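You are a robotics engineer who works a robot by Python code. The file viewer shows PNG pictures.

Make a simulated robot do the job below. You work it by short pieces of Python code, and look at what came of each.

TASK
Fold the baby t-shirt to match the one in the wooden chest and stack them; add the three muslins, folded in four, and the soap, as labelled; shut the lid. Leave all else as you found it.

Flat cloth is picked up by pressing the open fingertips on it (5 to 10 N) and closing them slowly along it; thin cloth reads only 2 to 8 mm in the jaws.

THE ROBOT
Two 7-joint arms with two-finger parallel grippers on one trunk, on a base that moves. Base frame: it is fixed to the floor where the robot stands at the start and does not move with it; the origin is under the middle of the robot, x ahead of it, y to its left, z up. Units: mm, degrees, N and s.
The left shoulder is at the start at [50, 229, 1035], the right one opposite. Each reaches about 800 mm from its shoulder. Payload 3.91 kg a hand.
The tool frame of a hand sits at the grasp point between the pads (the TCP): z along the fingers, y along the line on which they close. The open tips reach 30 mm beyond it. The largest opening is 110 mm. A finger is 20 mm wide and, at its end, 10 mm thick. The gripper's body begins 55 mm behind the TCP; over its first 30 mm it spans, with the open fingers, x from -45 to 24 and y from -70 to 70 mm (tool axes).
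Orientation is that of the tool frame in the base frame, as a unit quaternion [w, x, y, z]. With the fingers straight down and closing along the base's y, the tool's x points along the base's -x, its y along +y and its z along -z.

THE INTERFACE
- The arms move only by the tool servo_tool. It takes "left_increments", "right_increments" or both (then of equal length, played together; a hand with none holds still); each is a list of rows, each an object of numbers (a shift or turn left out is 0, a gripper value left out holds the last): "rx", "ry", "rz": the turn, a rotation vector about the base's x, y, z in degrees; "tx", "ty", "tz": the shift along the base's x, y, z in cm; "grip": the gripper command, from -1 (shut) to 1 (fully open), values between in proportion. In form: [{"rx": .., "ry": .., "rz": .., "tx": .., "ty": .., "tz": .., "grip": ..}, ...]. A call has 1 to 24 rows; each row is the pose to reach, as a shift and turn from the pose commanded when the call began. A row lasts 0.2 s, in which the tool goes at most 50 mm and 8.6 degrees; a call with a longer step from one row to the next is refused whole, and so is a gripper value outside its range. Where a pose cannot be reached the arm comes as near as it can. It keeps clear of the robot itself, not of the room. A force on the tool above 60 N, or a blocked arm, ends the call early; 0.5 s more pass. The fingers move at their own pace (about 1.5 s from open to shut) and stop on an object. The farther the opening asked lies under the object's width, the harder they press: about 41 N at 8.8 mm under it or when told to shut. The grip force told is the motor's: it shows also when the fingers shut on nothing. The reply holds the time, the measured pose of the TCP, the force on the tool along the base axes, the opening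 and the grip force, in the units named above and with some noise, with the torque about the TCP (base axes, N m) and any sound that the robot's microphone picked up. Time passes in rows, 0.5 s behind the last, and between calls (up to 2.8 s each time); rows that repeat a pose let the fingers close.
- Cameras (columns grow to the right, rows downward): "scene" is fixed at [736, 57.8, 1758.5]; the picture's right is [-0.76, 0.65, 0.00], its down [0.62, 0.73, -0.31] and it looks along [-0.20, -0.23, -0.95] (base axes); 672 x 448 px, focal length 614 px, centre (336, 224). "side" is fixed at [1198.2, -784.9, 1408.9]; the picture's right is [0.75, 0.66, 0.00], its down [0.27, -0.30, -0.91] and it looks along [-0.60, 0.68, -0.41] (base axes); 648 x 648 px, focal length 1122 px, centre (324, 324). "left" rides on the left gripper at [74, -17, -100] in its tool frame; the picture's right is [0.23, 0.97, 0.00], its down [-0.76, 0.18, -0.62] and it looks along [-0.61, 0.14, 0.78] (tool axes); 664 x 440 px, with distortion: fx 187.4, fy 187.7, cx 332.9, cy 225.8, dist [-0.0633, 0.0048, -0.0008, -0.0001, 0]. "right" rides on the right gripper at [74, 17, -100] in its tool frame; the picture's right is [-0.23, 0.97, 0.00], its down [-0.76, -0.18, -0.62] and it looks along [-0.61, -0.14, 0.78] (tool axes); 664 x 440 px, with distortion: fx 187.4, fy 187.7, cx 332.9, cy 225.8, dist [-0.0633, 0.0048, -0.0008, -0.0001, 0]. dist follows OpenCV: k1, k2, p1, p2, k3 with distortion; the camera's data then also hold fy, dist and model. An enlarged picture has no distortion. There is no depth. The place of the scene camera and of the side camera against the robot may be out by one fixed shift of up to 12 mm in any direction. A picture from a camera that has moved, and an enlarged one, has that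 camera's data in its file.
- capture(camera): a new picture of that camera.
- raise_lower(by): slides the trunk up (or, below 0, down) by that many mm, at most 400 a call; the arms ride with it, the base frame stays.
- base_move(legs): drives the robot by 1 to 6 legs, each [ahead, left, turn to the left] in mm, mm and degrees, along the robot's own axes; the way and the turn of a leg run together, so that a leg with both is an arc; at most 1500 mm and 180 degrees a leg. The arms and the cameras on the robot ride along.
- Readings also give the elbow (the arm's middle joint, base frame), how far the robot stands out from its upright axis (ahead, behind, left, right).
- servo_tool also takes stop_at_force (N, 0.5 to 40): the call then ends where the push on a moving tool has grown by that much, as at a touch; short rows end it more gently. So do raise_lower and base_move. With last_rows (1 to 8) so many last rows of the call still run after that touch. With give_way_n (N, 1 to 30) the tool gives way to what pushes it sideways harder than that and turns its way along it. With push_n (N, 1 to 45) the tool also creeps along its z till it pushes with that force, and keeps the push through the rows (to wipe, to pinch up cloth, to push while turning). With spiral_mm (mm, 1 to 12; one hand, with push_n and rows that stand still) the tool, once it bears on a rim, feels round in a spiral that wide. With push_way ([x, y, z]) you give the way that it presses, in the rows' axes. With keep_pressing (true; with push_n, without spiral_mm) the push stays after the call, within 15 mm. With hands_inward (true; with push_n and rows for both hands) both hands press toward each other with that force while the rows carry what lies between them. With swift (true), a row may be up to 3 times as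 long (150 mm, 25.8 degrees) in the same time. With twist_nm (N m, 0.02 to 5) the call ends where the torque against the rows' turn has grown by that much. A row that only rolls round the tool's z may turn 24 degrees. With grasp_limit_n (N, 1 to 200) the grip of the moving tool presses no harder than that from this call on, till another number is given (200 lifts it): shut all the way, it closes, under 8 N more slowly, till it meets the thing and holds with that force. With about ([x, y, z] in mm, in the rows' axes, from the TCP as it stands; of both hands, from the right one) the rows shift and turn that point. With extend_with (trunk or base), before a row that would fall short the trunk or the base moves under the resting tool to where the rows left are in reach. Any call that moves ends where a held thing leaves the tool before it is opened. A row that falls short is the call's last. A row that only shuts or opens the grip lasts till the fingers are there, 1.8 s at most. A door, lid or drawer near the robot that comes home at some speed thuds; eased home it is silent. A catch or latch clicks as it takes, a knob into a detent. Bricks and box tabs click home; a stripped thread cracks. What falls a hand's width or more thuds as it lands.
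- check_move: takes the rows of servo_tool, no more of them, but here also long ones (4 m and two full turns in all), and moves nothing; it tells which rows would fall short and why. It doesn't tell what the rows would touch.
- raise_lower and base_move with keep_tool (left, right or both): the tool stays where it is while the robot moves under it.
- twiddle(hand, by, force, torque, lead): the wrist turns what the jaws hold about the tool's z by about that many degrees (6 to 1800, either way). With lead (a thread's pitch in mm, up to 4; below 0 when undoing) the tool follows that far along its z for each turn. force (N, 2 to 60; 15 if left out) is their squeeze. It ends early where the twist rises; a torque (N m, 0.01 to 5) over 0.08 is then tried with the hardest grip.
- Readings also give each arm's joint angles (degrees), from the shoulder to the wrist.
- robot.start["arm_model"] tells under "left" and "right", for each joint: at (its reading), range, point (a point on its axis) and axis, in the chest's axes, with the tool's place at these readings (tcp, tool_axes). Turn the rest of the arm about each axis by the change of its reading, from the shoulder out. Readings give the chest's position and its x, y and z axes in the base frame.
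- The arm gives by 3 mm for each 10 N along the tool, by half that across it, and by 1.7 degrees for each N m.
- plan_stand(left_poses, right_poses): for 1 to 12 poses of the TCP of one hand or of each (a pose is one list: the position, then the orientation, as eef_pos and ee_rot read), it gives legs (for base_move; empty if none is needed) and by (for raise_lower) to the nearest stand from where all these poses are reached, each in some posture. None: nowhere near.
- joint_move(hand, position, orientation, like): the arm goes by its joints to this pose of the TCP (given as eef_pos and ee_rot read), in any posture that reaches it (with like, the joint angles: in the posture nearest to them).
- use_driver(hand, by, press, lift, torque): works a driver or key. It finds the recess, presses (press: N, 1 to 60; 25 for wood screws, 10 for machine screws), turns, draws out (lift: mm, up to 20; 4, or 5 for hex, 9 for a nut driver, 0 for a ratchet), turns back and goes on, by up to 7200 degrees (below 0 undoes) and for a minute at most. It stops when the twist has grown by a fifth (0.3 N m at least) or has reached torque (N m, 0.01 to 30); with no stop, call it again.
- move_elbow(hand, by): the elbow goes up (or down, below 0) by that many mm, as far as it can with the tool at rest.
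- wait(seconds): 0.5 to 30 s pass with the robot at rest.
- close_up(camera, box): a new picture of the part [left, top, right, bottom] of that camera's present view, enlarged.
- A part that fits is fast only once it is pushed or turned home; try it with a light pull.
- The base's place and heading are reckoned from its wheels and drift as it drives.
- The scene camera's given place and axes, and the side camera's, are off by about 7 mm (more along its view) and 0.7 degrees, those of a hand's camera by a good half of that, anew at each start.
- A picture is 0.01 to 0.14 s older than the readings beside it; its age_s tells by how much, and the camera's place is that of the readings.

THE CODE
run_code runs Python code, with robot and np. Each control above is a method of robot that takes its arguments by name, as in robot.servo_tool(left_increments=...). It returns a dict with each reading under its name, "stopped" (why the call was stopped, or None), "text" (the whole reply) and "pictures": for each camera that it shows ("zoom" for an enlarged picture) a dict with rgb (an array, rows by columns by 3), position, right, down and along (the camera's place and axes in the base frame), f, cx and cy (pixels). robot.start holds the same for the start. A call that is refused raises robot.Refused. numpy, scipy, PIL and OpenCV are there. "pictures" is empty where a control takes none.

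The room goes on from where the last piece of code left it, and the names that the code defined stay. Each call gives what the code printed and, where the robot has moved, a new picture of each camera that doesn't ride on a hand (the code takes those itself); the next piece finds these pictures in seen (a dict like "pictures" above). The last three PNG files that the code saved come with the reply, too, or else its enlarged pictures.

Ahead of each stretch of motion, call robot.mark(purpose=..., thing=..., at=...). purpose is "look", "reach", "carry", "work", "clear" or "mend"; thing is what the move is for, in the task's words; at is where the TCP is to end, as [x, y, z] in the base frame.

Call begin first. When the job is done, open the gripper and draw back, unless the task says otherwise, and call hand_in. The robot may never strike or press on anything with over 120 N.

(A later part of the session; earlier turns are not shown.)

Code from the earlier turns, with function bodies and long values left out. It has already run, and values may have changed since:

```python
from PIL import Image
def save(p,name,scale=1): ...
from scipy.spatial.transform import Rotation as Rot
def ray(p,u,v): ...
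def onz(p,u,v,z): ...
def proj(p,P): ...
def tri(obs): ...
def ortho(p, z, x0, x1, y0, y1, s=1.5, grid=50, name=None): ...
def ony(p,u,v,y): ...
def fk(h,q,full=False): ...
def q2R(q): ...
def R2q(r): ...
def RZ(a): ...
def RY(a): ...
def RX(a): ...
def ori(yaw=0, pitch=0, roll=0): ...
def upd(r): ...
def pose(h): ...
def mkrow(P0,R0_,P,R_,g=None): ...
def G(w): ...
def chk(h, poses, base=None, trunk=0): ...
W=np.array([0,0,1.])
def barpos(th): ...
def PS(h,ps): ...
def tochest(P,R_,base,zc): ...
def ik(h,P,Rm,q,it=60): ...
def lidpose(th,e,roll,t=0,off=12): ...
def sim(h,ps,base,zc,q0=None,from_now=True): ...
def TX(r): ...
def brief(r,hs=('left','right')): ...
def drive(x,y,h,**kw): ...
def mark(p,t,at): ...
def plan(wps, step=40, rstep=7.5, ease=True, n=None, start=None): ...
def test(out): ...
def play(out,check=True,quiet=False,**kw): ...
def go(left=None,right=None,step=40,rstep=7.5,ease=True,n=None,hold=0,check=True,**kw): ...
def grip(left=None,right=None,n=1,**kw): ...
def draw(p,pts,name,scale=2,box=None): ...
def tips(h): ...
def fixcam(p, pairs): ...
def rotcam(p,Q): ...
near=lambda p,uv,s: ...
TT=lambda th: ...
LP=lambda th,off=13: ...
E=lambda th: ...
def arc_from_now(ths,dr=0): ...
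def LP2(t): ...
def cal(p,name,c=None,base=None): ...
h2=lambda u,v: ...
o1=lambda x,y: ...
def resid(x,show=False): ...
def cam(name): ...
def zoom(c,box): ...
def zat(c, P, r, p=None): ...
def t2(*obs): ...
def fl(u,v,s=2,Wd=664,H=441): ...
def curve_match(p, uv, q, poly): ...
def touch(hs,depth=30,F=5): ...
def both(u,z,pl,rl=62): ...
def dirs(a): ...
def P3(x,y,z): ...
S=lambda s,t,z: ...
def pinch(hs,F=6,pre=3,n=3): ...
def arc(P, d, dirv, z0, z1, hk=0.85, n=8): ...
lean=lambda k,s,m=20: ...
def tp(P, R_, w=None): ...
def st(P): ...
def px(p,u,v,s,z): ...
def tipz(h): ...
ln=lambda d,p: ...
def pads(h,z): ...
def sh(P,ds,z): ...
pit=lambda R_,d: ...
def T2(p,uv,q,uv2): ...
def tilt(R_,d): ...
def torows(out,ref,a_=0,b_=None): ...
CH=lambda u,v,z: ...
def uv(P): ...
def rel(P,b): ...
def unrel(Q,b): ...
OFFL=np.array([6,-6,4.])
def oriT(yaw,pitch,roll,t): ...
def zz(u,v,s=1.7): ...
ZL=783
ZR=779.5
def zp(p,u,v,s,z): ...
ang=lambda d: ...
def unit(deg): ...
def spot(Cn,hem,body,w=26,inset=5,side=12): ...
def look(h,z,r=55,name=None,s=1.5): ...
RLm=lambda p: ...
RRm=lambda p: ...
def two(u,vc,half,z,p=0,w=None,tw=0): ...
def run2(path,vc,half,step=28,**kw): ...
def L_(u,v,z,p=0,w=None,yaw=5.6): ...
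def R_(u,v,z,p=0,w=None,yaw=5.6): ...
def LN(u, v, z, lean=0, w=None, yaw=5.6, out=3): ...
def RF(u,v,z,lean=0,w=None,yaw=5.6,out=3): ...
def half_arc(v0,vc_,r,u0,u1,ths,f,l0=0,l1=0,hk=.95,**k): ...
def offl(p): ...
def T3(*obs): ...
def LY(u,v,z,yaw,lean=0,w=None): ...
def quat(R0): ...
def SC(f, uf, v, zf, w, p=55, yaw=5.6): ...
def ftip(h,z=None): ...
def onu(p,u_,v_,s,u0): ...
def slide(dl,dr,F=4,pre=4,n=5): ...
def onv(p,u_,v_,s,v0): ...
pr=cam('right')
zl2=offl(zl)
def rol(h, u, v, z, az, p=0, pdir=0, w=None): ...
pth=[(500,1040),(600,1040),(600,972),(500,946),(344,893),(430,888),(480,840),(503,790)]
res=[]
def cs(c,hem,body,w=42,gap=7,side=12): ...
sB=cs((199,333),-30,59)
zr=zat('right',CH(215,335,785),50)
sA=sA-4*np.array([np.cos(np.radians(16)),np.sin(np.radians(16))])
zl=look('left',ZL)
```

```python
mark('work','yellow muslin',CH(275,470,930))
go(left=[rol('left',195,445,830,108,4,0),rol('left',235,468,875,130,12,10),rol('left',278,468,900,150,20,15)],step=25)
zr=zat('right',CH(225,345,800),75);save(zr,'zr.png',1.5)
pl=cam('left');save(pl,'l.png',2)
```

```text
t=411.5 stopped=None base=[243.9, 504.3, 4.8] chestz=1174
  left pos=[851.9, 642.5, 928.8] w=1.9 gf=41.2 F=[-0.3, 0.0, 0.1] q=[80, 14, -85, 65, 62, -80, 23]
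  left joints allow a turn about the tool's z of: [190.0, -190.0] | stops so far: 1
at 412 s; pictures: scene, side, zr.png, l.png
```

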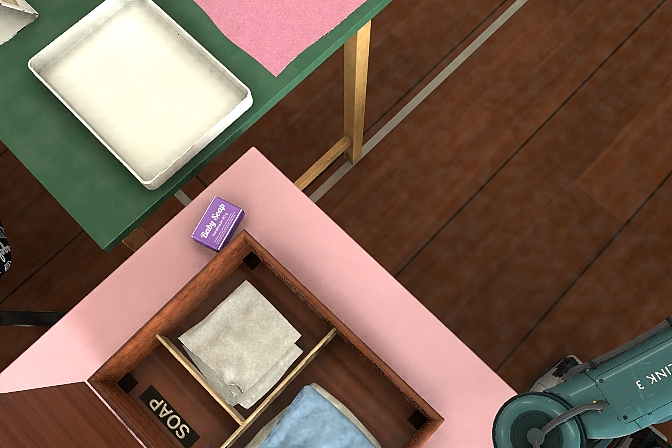

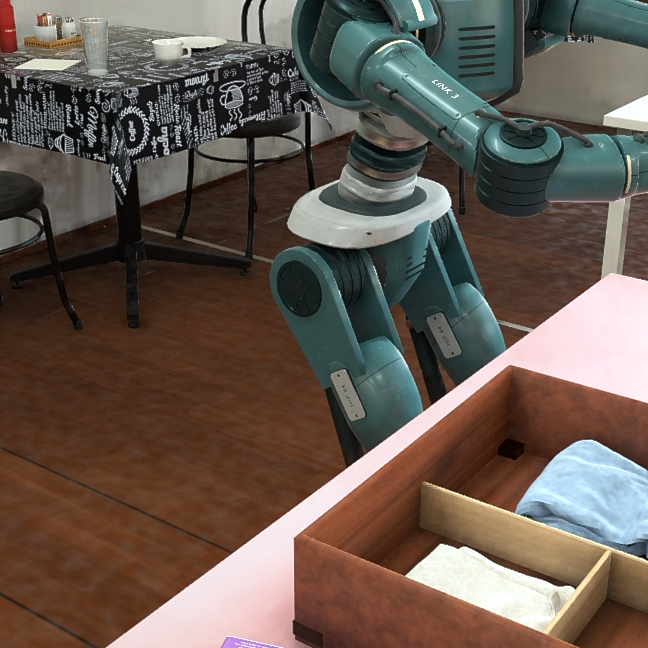

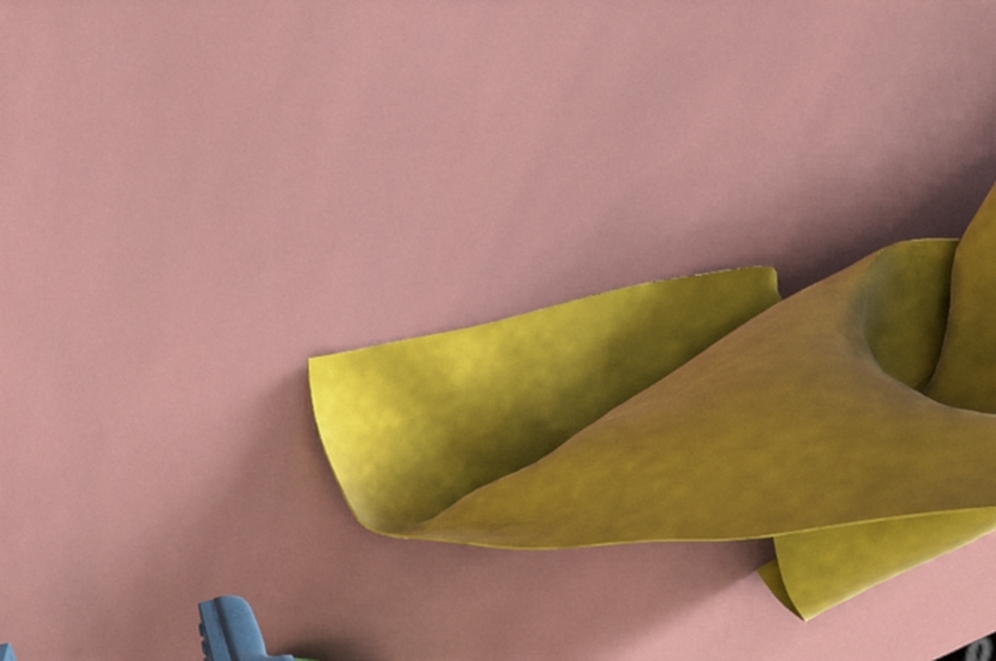

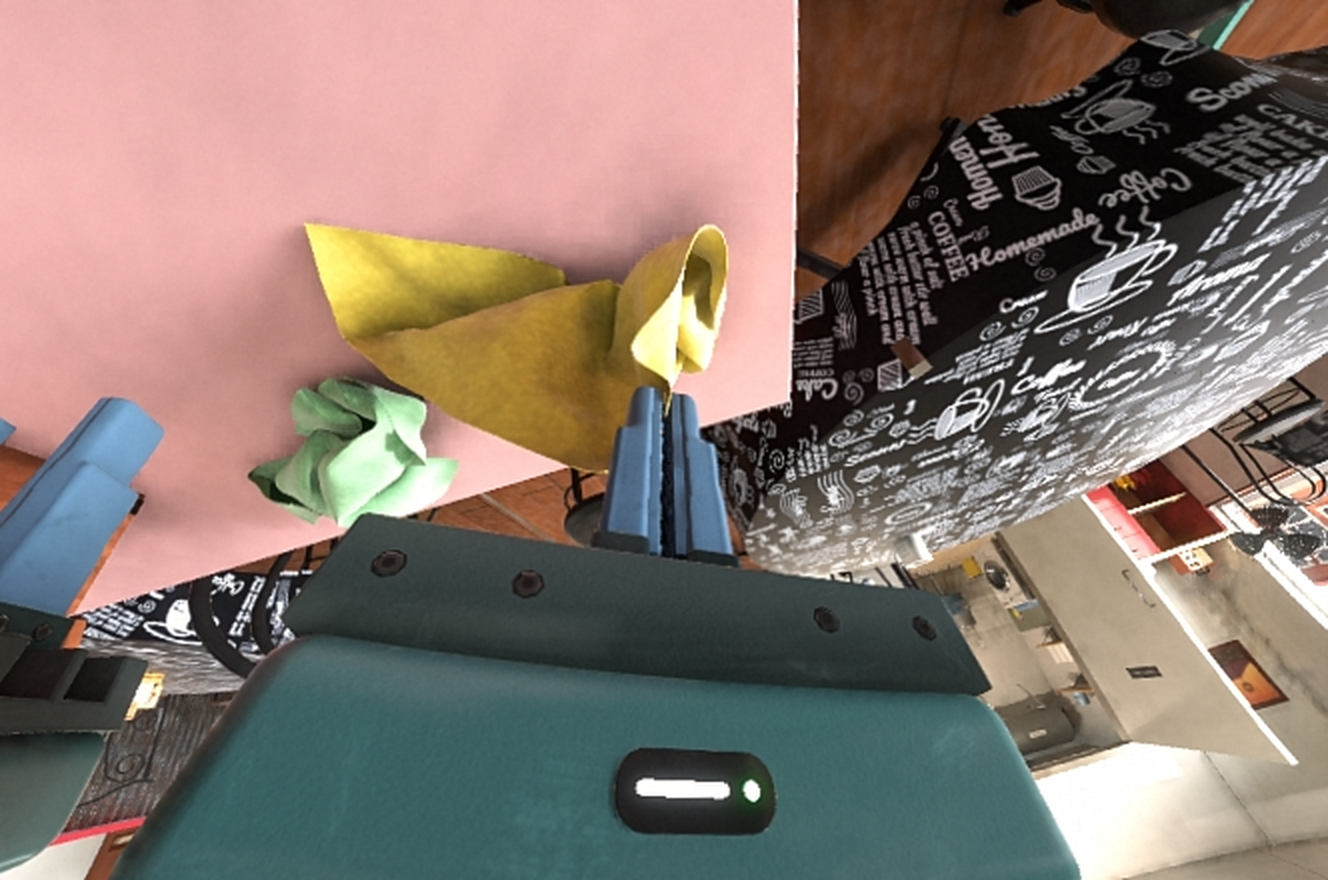

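```python
pl2=offl(pl)
print('B',T3((pl2,304,224,2),(zr,309,358,1.5)),'side end',T3((pl2,560,268,2),(zr,772,267,1.5)),'fold',T3((pl2,347,340,2),(zr,380,533,1.5)))
print([uv(px(zr,u,v,1.5,z)) for u,v,z in [(309,358,785),(320,440,783),(450,332,783)]])
```

```text
B ((np.float64(199.1), np.float64(329.4), np.float64(776.9)), [0.8, 0.8]) side end ((np.float64(265.7), np.float64(432.8), np.float64(780.9)), [0.9, 0.9]) fold ((np.float64(245.2), np.float64(317.5), np.float64(806.3)), [0.7, 0.7])
[(198, 328, 785), (219, 319, 783), (220, 361, 783)]
at 412 s; pictures: none, as the robot has not moved
```

```python
sB=cs((199,330),-30,58,w=38,gap=7)
mark('reach','yellow muslin',CH(*sB,812))
go(right=[rol('right',208,315,850,149,0,0,38),rol('right',*sB,812,148,0,0,38)],step=30)
zr=look('right',ZR)
```

```text
t=413.0 stopped=None base=[243.9, 504.3, 4.7] chestz=1174
  right pos=[808.1, 513.0, 841.9] w=38.0 gf=0.0 F=[-0.2, -0.7, -0.4] q=[68, 5, -74, 51, 64, -86, 76]
  right joints allow a turn about the tool's z of: [100.0, -250.0] | stops so far: 1
at 413 s; pictures: scene, side, r.png
```

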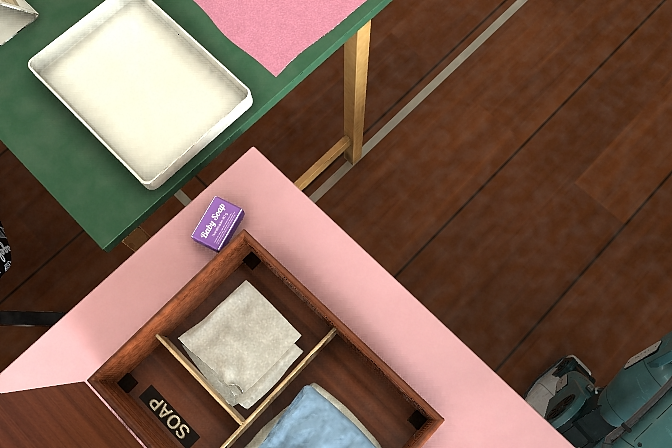

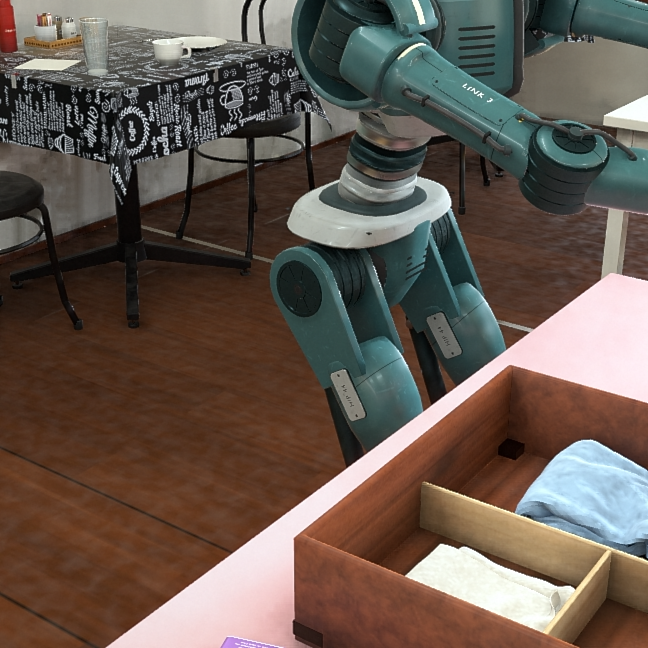

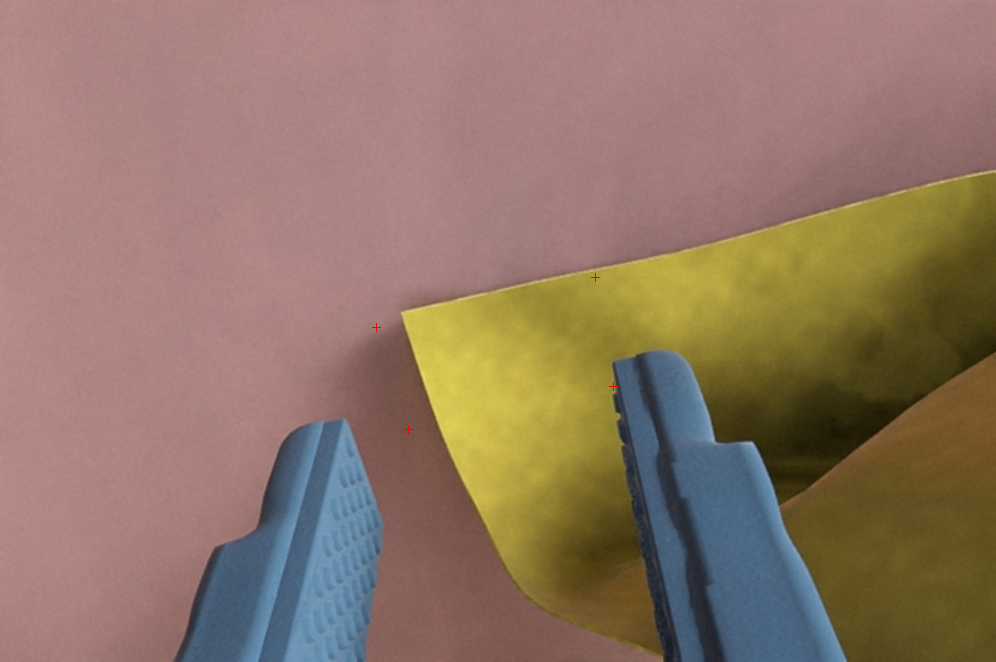

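```python
sB=sB-2.5*np.array([np.cos(np.radians(58)),np.sin(np.radians(58))])
go(right=[rol('right',*sB,785,148,0,0,38)],step=20)
mark('work','yellow muslin',CH(*sB,810))
pinch(['right'],F=7,pre=3,n=3)
zr=look('right',ZR)
```

```text
t=414.0 stopped=None base=[243.9, 504.3, 4.8] chestz=1174
  right pos=[807.3, 510.3, 815.4] w=38.0 gf=0.1 F=[-0.2, -0.8, -0.3] q=[65, 4, -75, 48, 63, -83, 74]
  right joints allow a turn about the tool's z of: [100.0, -240.0] | stops so far: 1
t=416.4 stopped=None base=[243.9, 504.3, 4.8] chestz=1174
  right pos=[807.5, 511.5, 811.0] w=1.9 gf=40.4 F=[-0.8, 0.7, 6.5] q=[65, 3, -74, 47, 63, -83, 73]
  right joints allow a turn about the tool's z of: [100.0, -240.0] | stops so far: 1
at 417 s; pictures: scene, side, r.png
```

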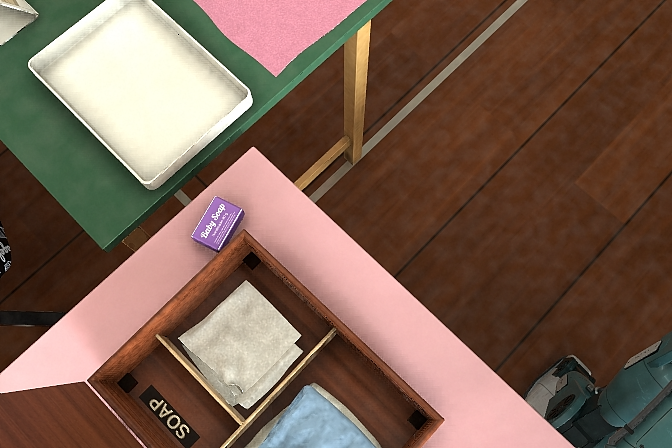

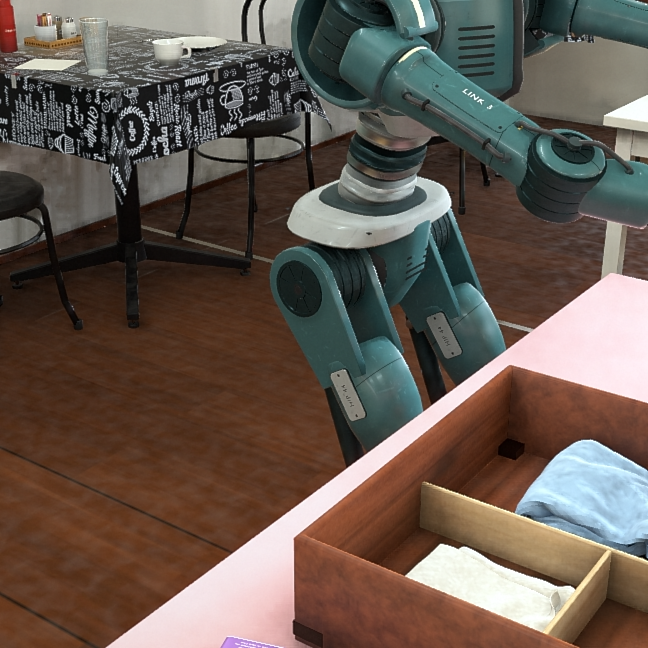

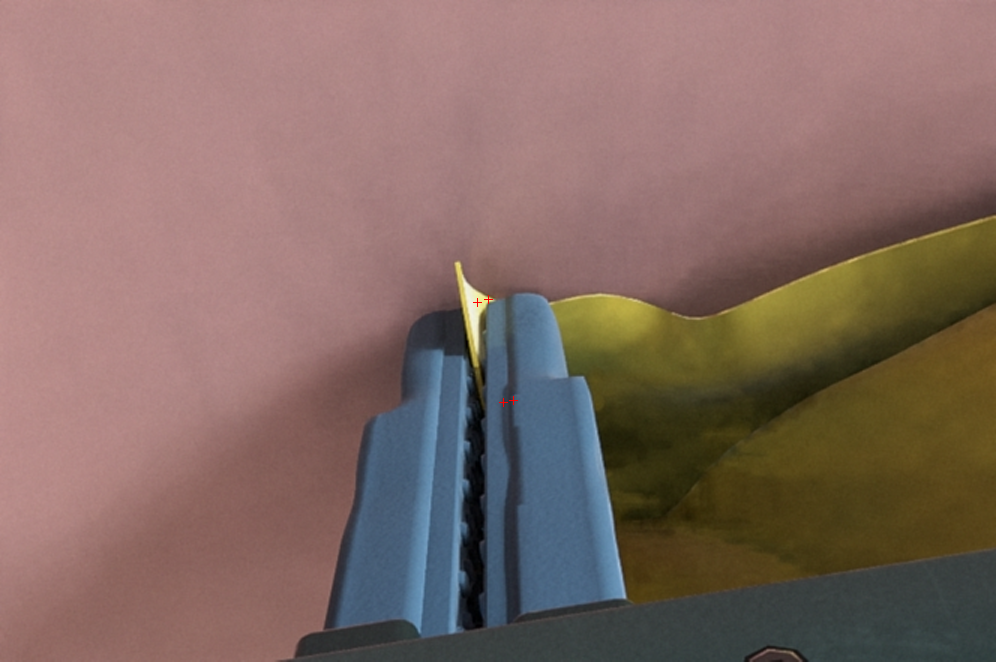

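```python
mark('work','yellow muslin',CH(180,255,1110))
go(left=[rol('left',225,485,950,135,15,10),rol('left',100,465,1030,128,15,0),rol('left',-18,378,1075,150,18,0)],
   right=[rol('right',205,325,860,200,3,0),rol('right',188,292,980,285,12,0),rol('right',182,260,1075,330,18,0)],step=35,rstep=8.2)
pl=cam('left');pr=cam('right');save(pl,'l.png',2);save(pr,'r.png',2)
zs=zat('side',CH(40,320,950),170);save(zs,'sd.png',1.3)
```

```text
t=421.8 stopped=None base=[243.9, 504.3, 4.8] chestz=1174
  left pos=[568.1, 526.4, 1106.7] w=1.9 gf=41.4 F=[-0.2, 0.8, -0.2] q=[106, 14, -81, 119, 93, -99, 76]
  right pos=[771.1, 433.6, 1099.0] w=1.9 gf=41.0 F=[-0.1, -0.5, 0.0] q=[95, 31, -78, 95, 80, -96, -89]
  left joints allow a turn about the tool's z of: [240.0, -90.0] | right joints allow a turn about the tool's z of: [260.0, -80.0] | stops so far: 1
at 425 s; pictures: scene, side, l.png, r.png, sd.png
```

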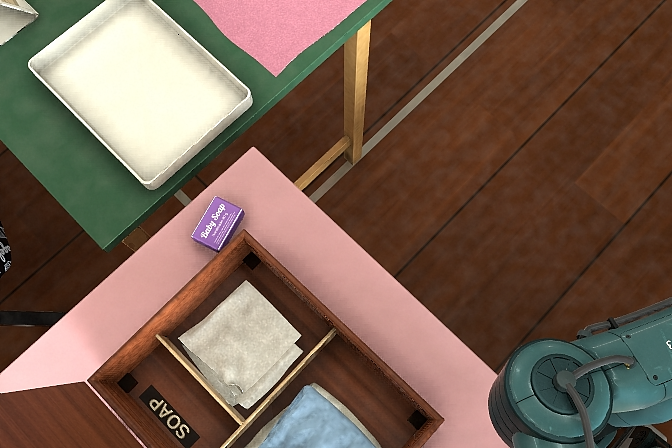

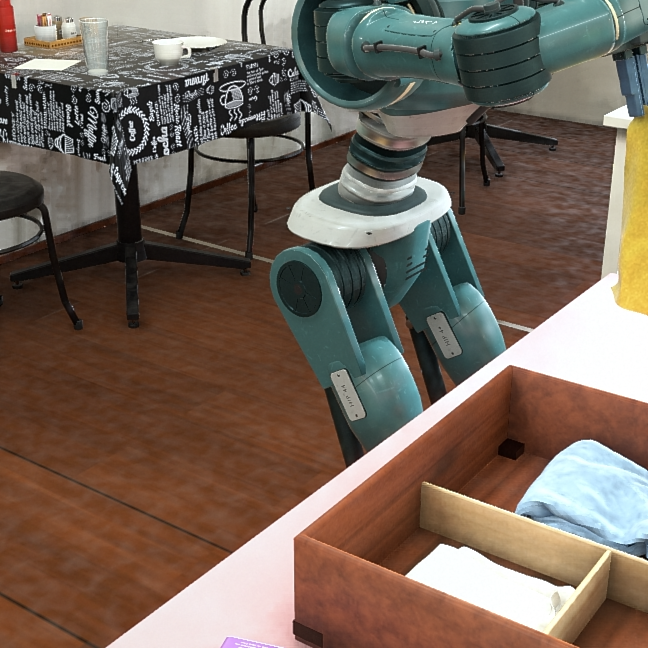

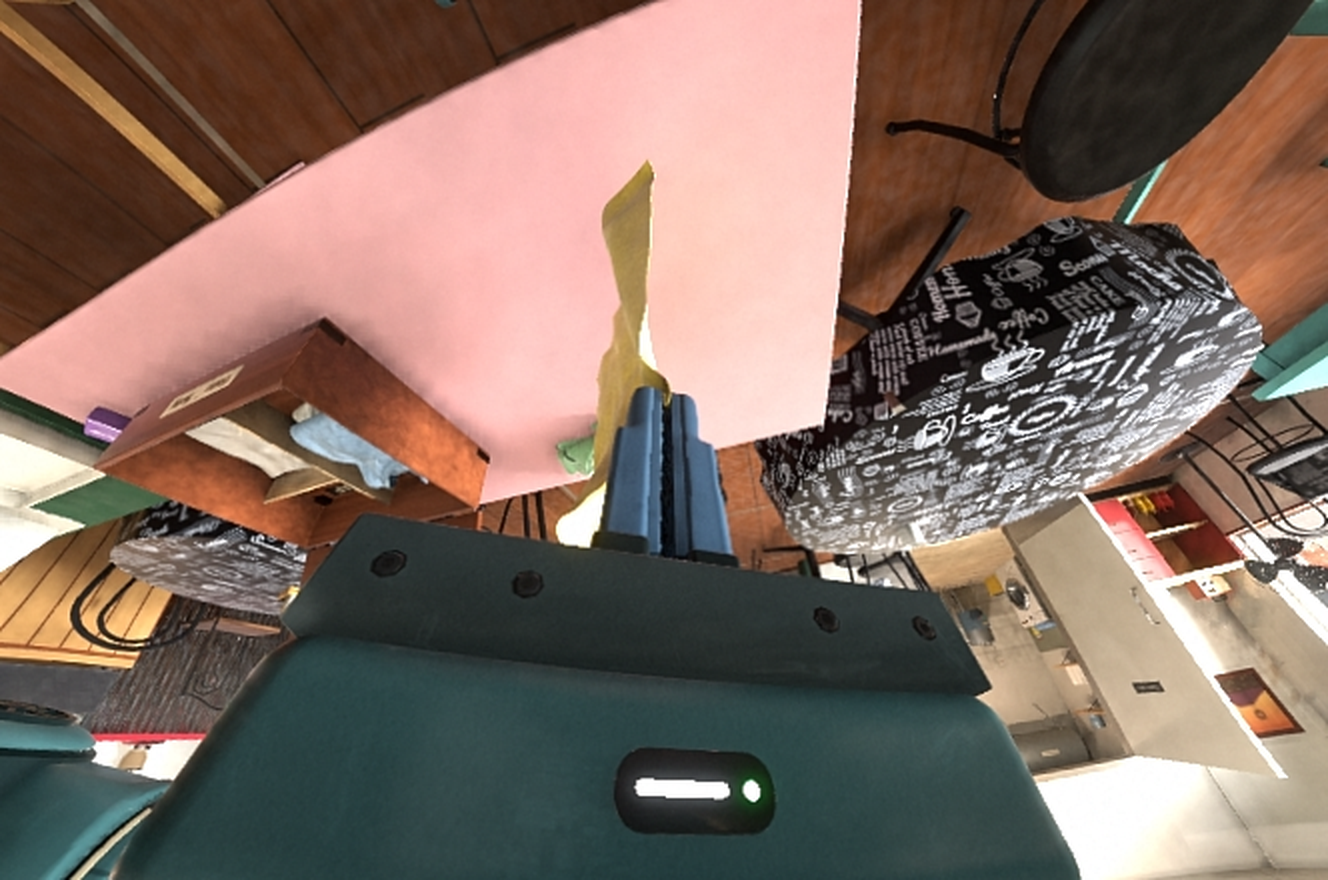

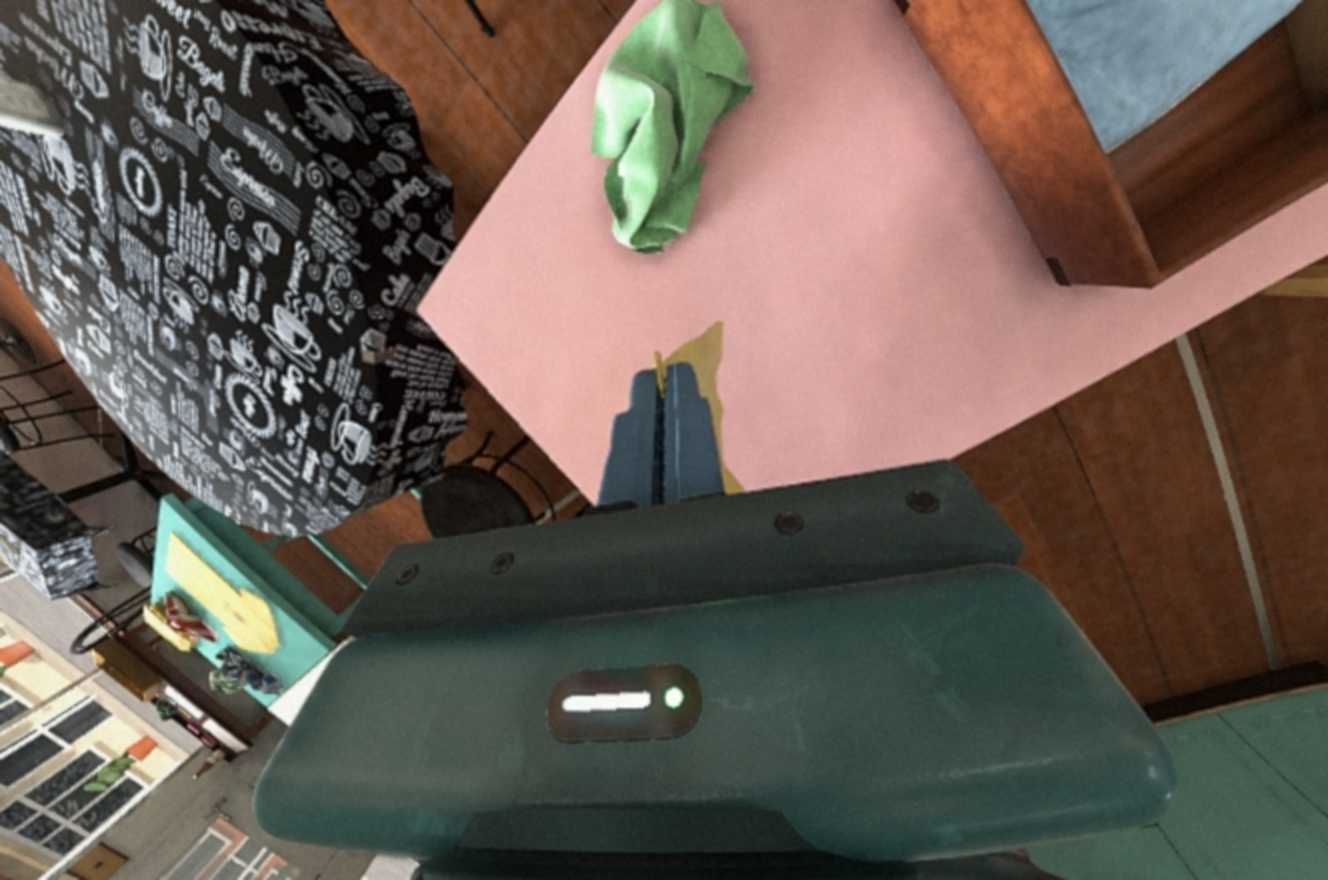

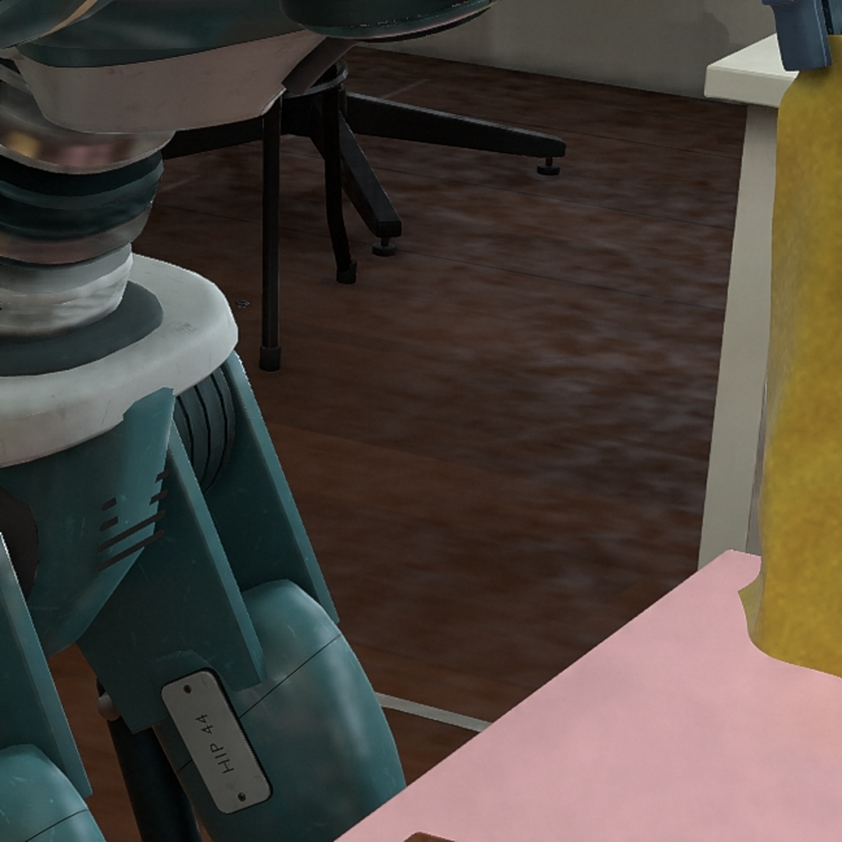

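```python
pl2=offl(pl)
print('bottom near',T3((pl2,648,160,2),(zs,738,592,1.3)),uv(tipz('left')-OFFL))
print('left edge',[uv(px(pl2,u,v,2,779)) for u,v in [(860,10),(845,220),(824,425)]],'R',[uv(px(pr,u,v,2,779)) for u,v in [(420,307),(595,500)]])
print('front edge',[uv(px(pl2,u,v,2,779)) for u,v in [(650,3),(300,165)]],[uv(px(pr,u,v,2,779)) for u,v in [(950,455),(1300,270)]])
for z in (740,550): print('black table',z,[uv(px(pl2,u,v,2,z)) for u,v in [(835,370),(905,300),(1070,218),(985,400),(1100,310)]])
print('seat',[uv(px(pl2,u,v,2,450)) for u,v in [(1025,150),(1070,198),(1140,10)]])
```

```text
bottom near ((np.float64(-33.2), np.float64(393.6), np.float64(835.7)), [2.6, 2.6]) (-18, 378, 1104)
left edge [(-62, 574, 779), (97, 571, 779), (454, 564, 779)] R [(452, 556, 779), (100, 563, 779)]
front edge [(-107, 426, 779), (-116, 116, 779)] [(-103, 153, 779), (-113, -177, 779)]
black table 740 [(364, 591, 740), (259, 682, 740), (199, 881, 740), (566, 905, 740), (387, 1028, 740)]
black table 550 [(580, 674, 550), (429, 805, 550), (343, 1092, 550), (872, 1127, 550), (614, 1304, 550)]
seat [(250, 1038, 450), (371, 1180, 450), (89, 1149, 450)]
at 425 s; pictures: none, as the robot has not moved
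```

```python
mark('work','yellow muslin',CH(125,440,900))
Bp=CH(-392,292,0);drive(Bp[0],Bp[1],35.6)
print(uv(tipz('left')-OFFL),uv(tipz('right')))
UN,UF=-121,124
def side_path(pth,un,uf,dzn=-6,dzf=6,dvn=0,dvf=0,**kw):
    L=[rol('left',un,v+dvn,z+(dzn if z>830 else 0),180,p,30) for v,z,p in pth]
    Rr=[rol('right',uf,v+dvf,z+(dzf if z>830 else 0),360,p,30) for v,z,p in pth]
    return go(left=L,right=Rr,**kw)
side_path([(570,1062,16),(607,1030,14),(608,985,12)],UN,UF,step=32)
pl=cam('left');pr=cam('right');save(pl,'l.png',1.5);save(pr,'r.png',1.5)
```

```text
t=426.7 stopped=None base=[208.0, 414.8, 36.5] chestz=1174
  left pos=[474.2, 603.9, 1106.8] w=1.9 gf=41.3 F=[-0.8, 0.4, 0.1] q=[106, 14, -81, 119, 93, -99, 76]
  right pos=[695.3, 631.2, 1099.3] w=1.9 gf=41.0 F=[0.1, -0.5, 0.1] q=[95, 31, -78, 95, 79, -96, -88]
  stops so far: 1
(-105, 469, 1104) (123, 468, 1101)
t=429.0 stopped=None base=[208.0, 414.7, 36.5] chestz=1175
  left pos=[447.6, 742.5, 1012.0] w=1.9 gf=40.6 F=[0.6, 0.3, 0.4] q=[92, 41, -88, 125, 81, -91, 53]
  right pos=[685.0, 773.1, 1020.1] w=1.9 gf=40.7 F=[-0.6, -0.6, -0.2] q=[89, 2, -81, 54, 74, -89, -97]
  left joints allow a turn about the tool's z of: [220.0, -120.0] | right joints allow a turn about the tool's z of: [300.0, -70.0] | stops so far: 1
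at 430 s; pictures: scene, side, l.png, r.png
```

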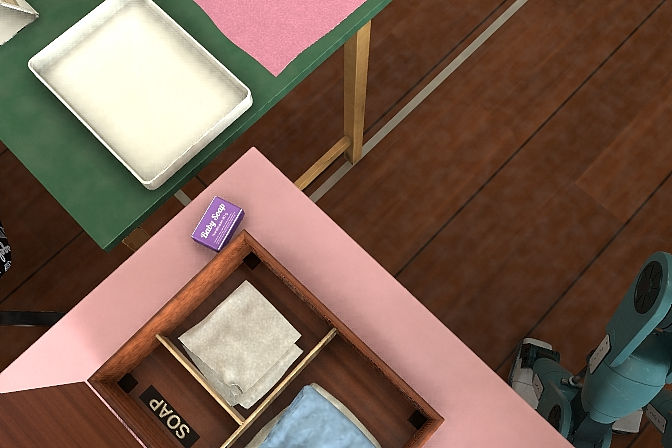

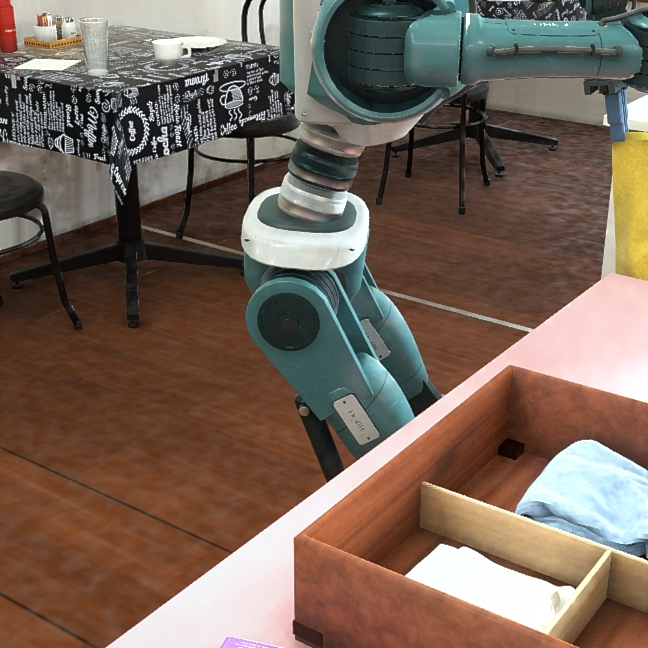

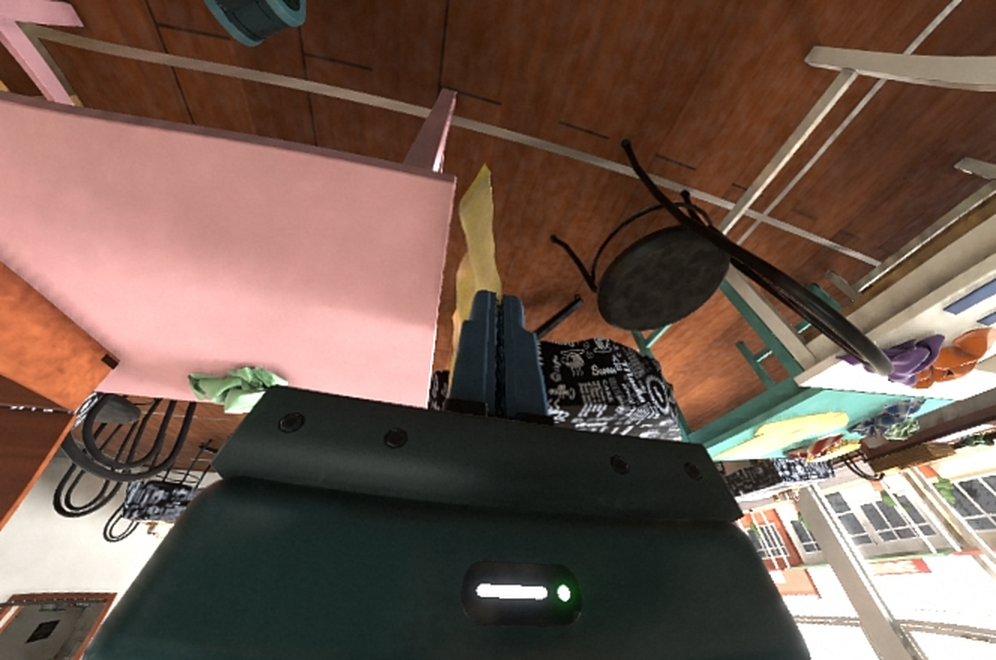

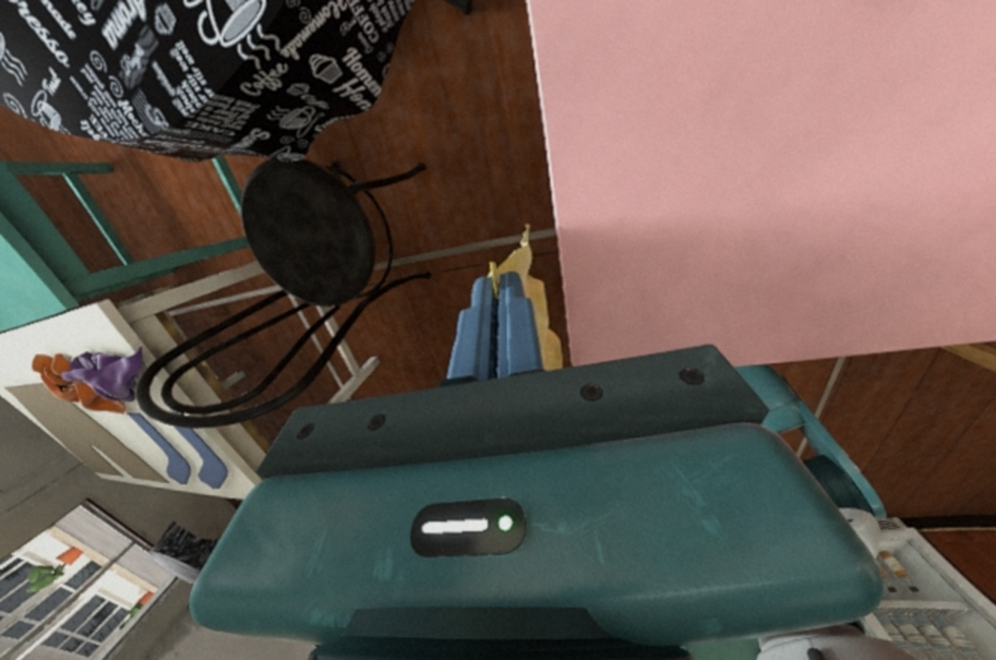

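```python
pl2=offl(pl);cn=uv(px(pl2,454,181,1.5,779));print('corner',cn,uv(px(pr,557,230,1.5,779)))
assert abs(cn[1]-570)<14 and abs(cn[0]+107)<12
UN=cn[0]-13;UF=UN+245
side_path([(560,976,11),(490,948,9),(420,918,7),(352,893,5),(390,893,4),(432,882,3),(470,855,2)],UN,UF,step=28)
zl=zat('left',CH(-105,470,790),100);save(zl,'zl.png',1.7)
zr=zat('right',CH(110,470,790),100);save(zr,'zr.png',1.7)
```

```text
corner (-107, 579, 779) (115, 575, 779)
t=434.8 stopped=None base=[208.0, 414.7, 36.5] chestz=1174
  left pos=[465.9, 608.2, 883.8] w=1.9 gf=41.1 F=[2.6, 0.2, 0.7] q=[79, 17, -99, 114, 73, -84, 68]
  right pos=[703.0, 637.5, 890.5] w=1.9 gf=40.7 F=[-2.6, -1.0, -0.9] q=[76, 25, -86, 78, 77, -85, -96]
  left joints allow a turn about the tool's z of: [240.0, -120.0] | right joints allow a turn about the tool's z of: [290.0, -70.0] | stops so far: 1
at 435 s; pictures: scene, side, zl.png, zr.png
```

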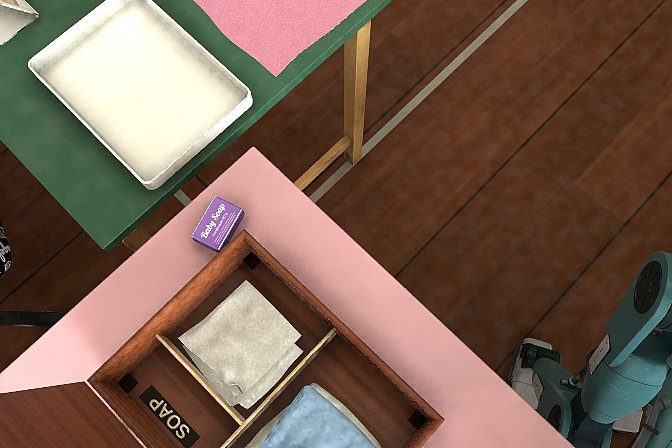

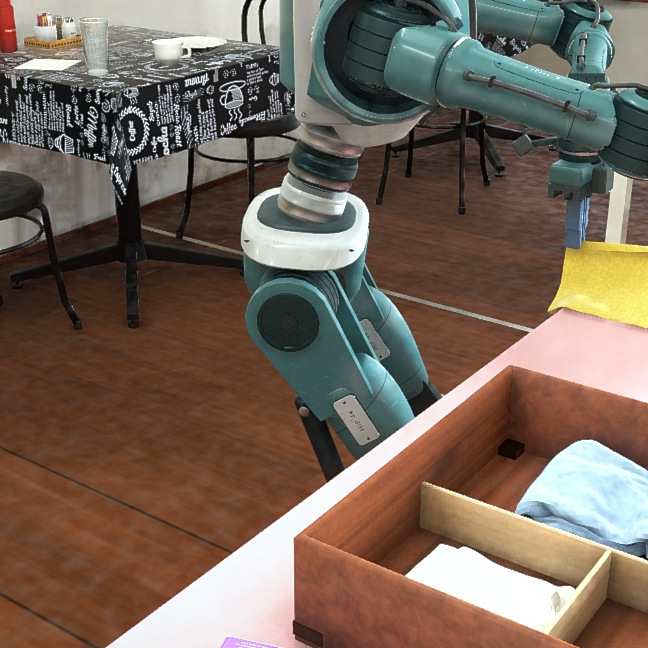

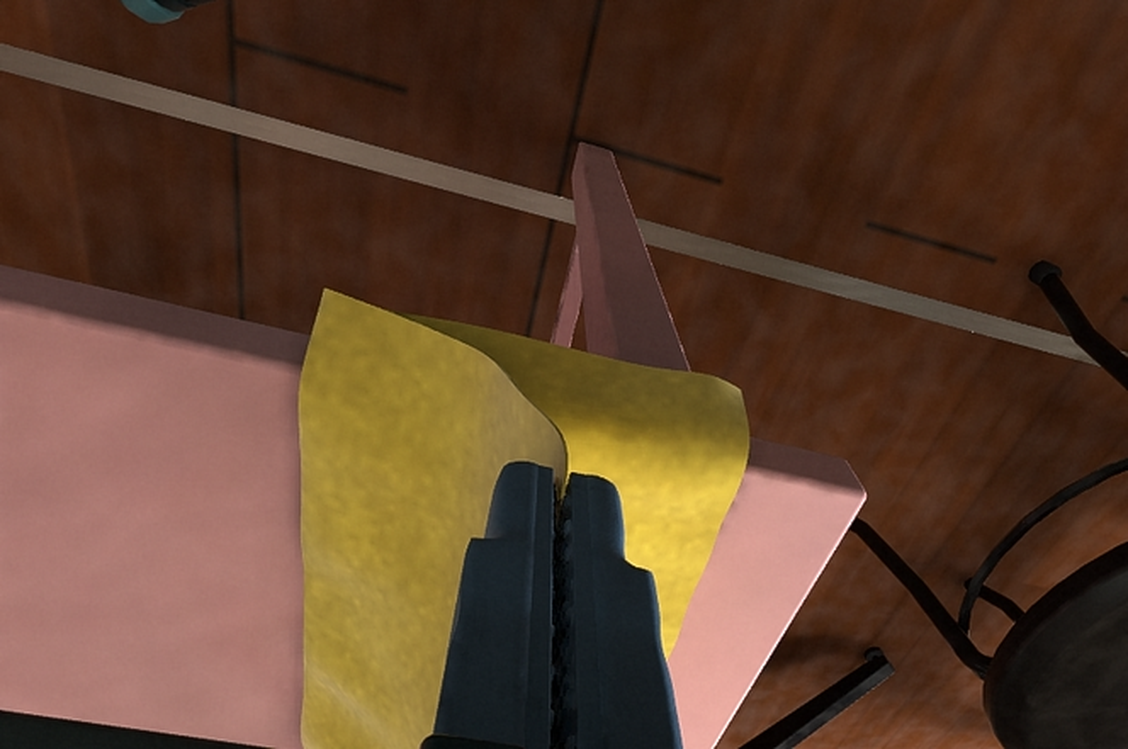

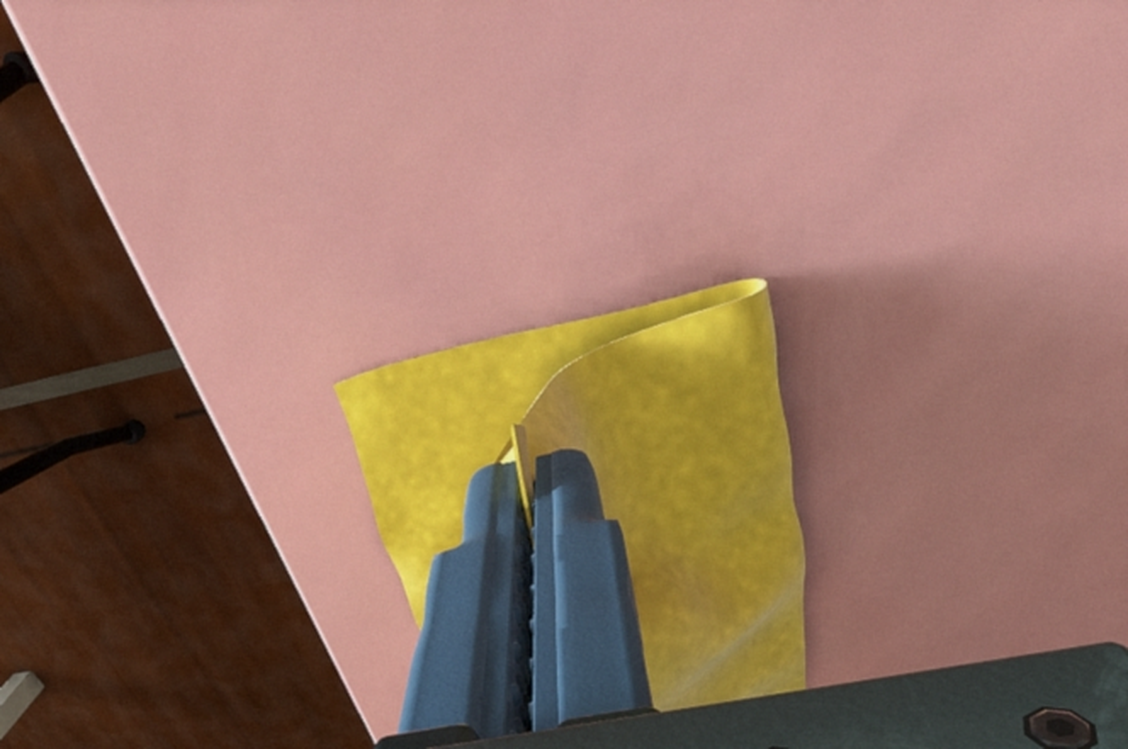

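```python
zl2=offl(zl)
print('L hem',[uv(px(zl2,u,v,1.7,780)) for u,v in [(742,480),(668,655)]],'fold',[uv(px(zl2,u,v,1.7,785)) for u,v in [(324,290),(300,400),(303,740)]],'edge',uv(px(zl2,866,496,1.7,779)))
print('R',[uv(px(zr,u,v,1.7,z)) for u,v,z in [(333,385,780),(420,625,780),(766,283,784),(805,685,784)]])
print(uv(tipz('left')-OFFL),uv(tipz('right')))
zs=zat('side',CH(-100,440,810),70);save(zs,'sd.png',1.3)
z1=zat('left',pose('left')[0]-15*W,22);z2=zat('right',pose('right')[0]-15*W,22)
Image.fromarray(np.hstack([z1['rgb'],z2['rgb']]).astype('uint8')).save('j.png')
```

```text
L hem [(-100, 536, 780), (-21, 538, 780)] fold [(-131, 410, 785), (-100, 404, 785), (53, 404, 785)] edge (-102, 577, 779)
R [(132, 533, 780), (42, 536, 780), (133, 410, 784), (-12, 401, 784)]
(-120, 470, 880) (124, 469, 891)
at 435 s; pictures: sd.png, j.png
```

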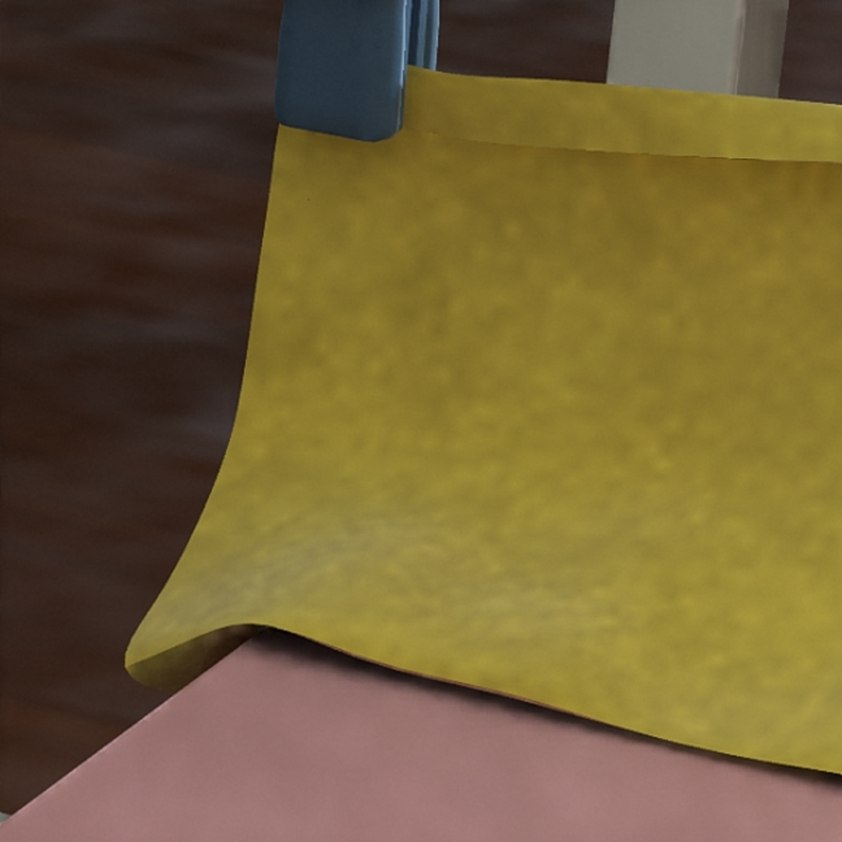

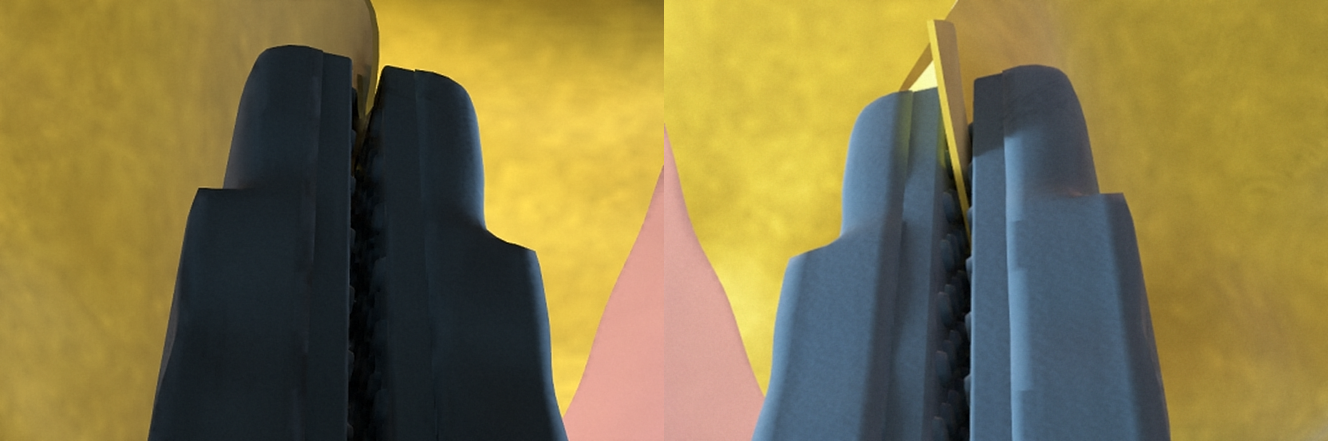

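```python
mark('work','yellow muslin',CH(121,512,820))
go(left=[rol('left',-119,494,825,180,8,-90),rol('left',-119,506,792,180,16,-90)],right=[rol('right',121,498,830,360,6,-70),rol('right',120,512,792,360,14,-80)],step=18)
mark('clear','yellow muslin',CH(110,520,890))
go(left=[rol('left',-119,v,z,180,p,-90,w) for v,z,p,w in [(510,792,16,16),(522,794,14,30),(536,797,10,34),(530,850,3,40)]],
   right=[rol('right',120,v,z,360,p,-80,w) for v,z,p,w in [(516,792,14,16),(526,794,12,30),(537,798,8,34),(520,855,2,40)]],step=11)
zl=zat('left',CH(-90,480,785),90);save(zl,'zl.png',1.7)
zr=zat('right',CH(80,480,785),90);save(zr,'zr.png',1.7)
```

```text
t=437.1 stopped=None base=[208.0, 414.7, 36.5] chestz=1174
  left pos=[462.8, 653.4, 824.4] w=1.9 gf=41.0 F=[0.2, 0.2, 0.3] q=[69, 31, -98, 108, 78, -67, 46]
  right pos=[694.5, 687.8, 821.3] w=1.9 gf=41.0 F=[0.3, -1.2, -0.7] q=[73, 0, -92, 41, 73, -89, -106]
  left joints allow a turn about the tool's z of: [220.0, -130.0] | right joints allow a turn about the tool's z of: [280.0, -60.0] | stops so far: 1
t=439.6 stopped=None base=[208.0, 414.7, 36.5] chestz=1174
  left pos=[461.8, 670.4, 884.2] w=39.7 gf=0.0 F=[-0.6, 0.1, -0.1] q=[79, 29, -98, 114, 78, -80, 56]
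  right pos=[694.3, 688.6, 885.5] w=39.9 gf=0.2 F=[0.3, -0.6, -0.6] q=[77, 12, -87, 62, 78, -87, -100]
  left joints allow a turn about the tool's z of: [230.0, -120.0] | right joints allow a turn about the tool's z of: [280.0, -70.0] | stops so far: 1
at 440 s; pictures: scene, side, zl.png, zr.png
```

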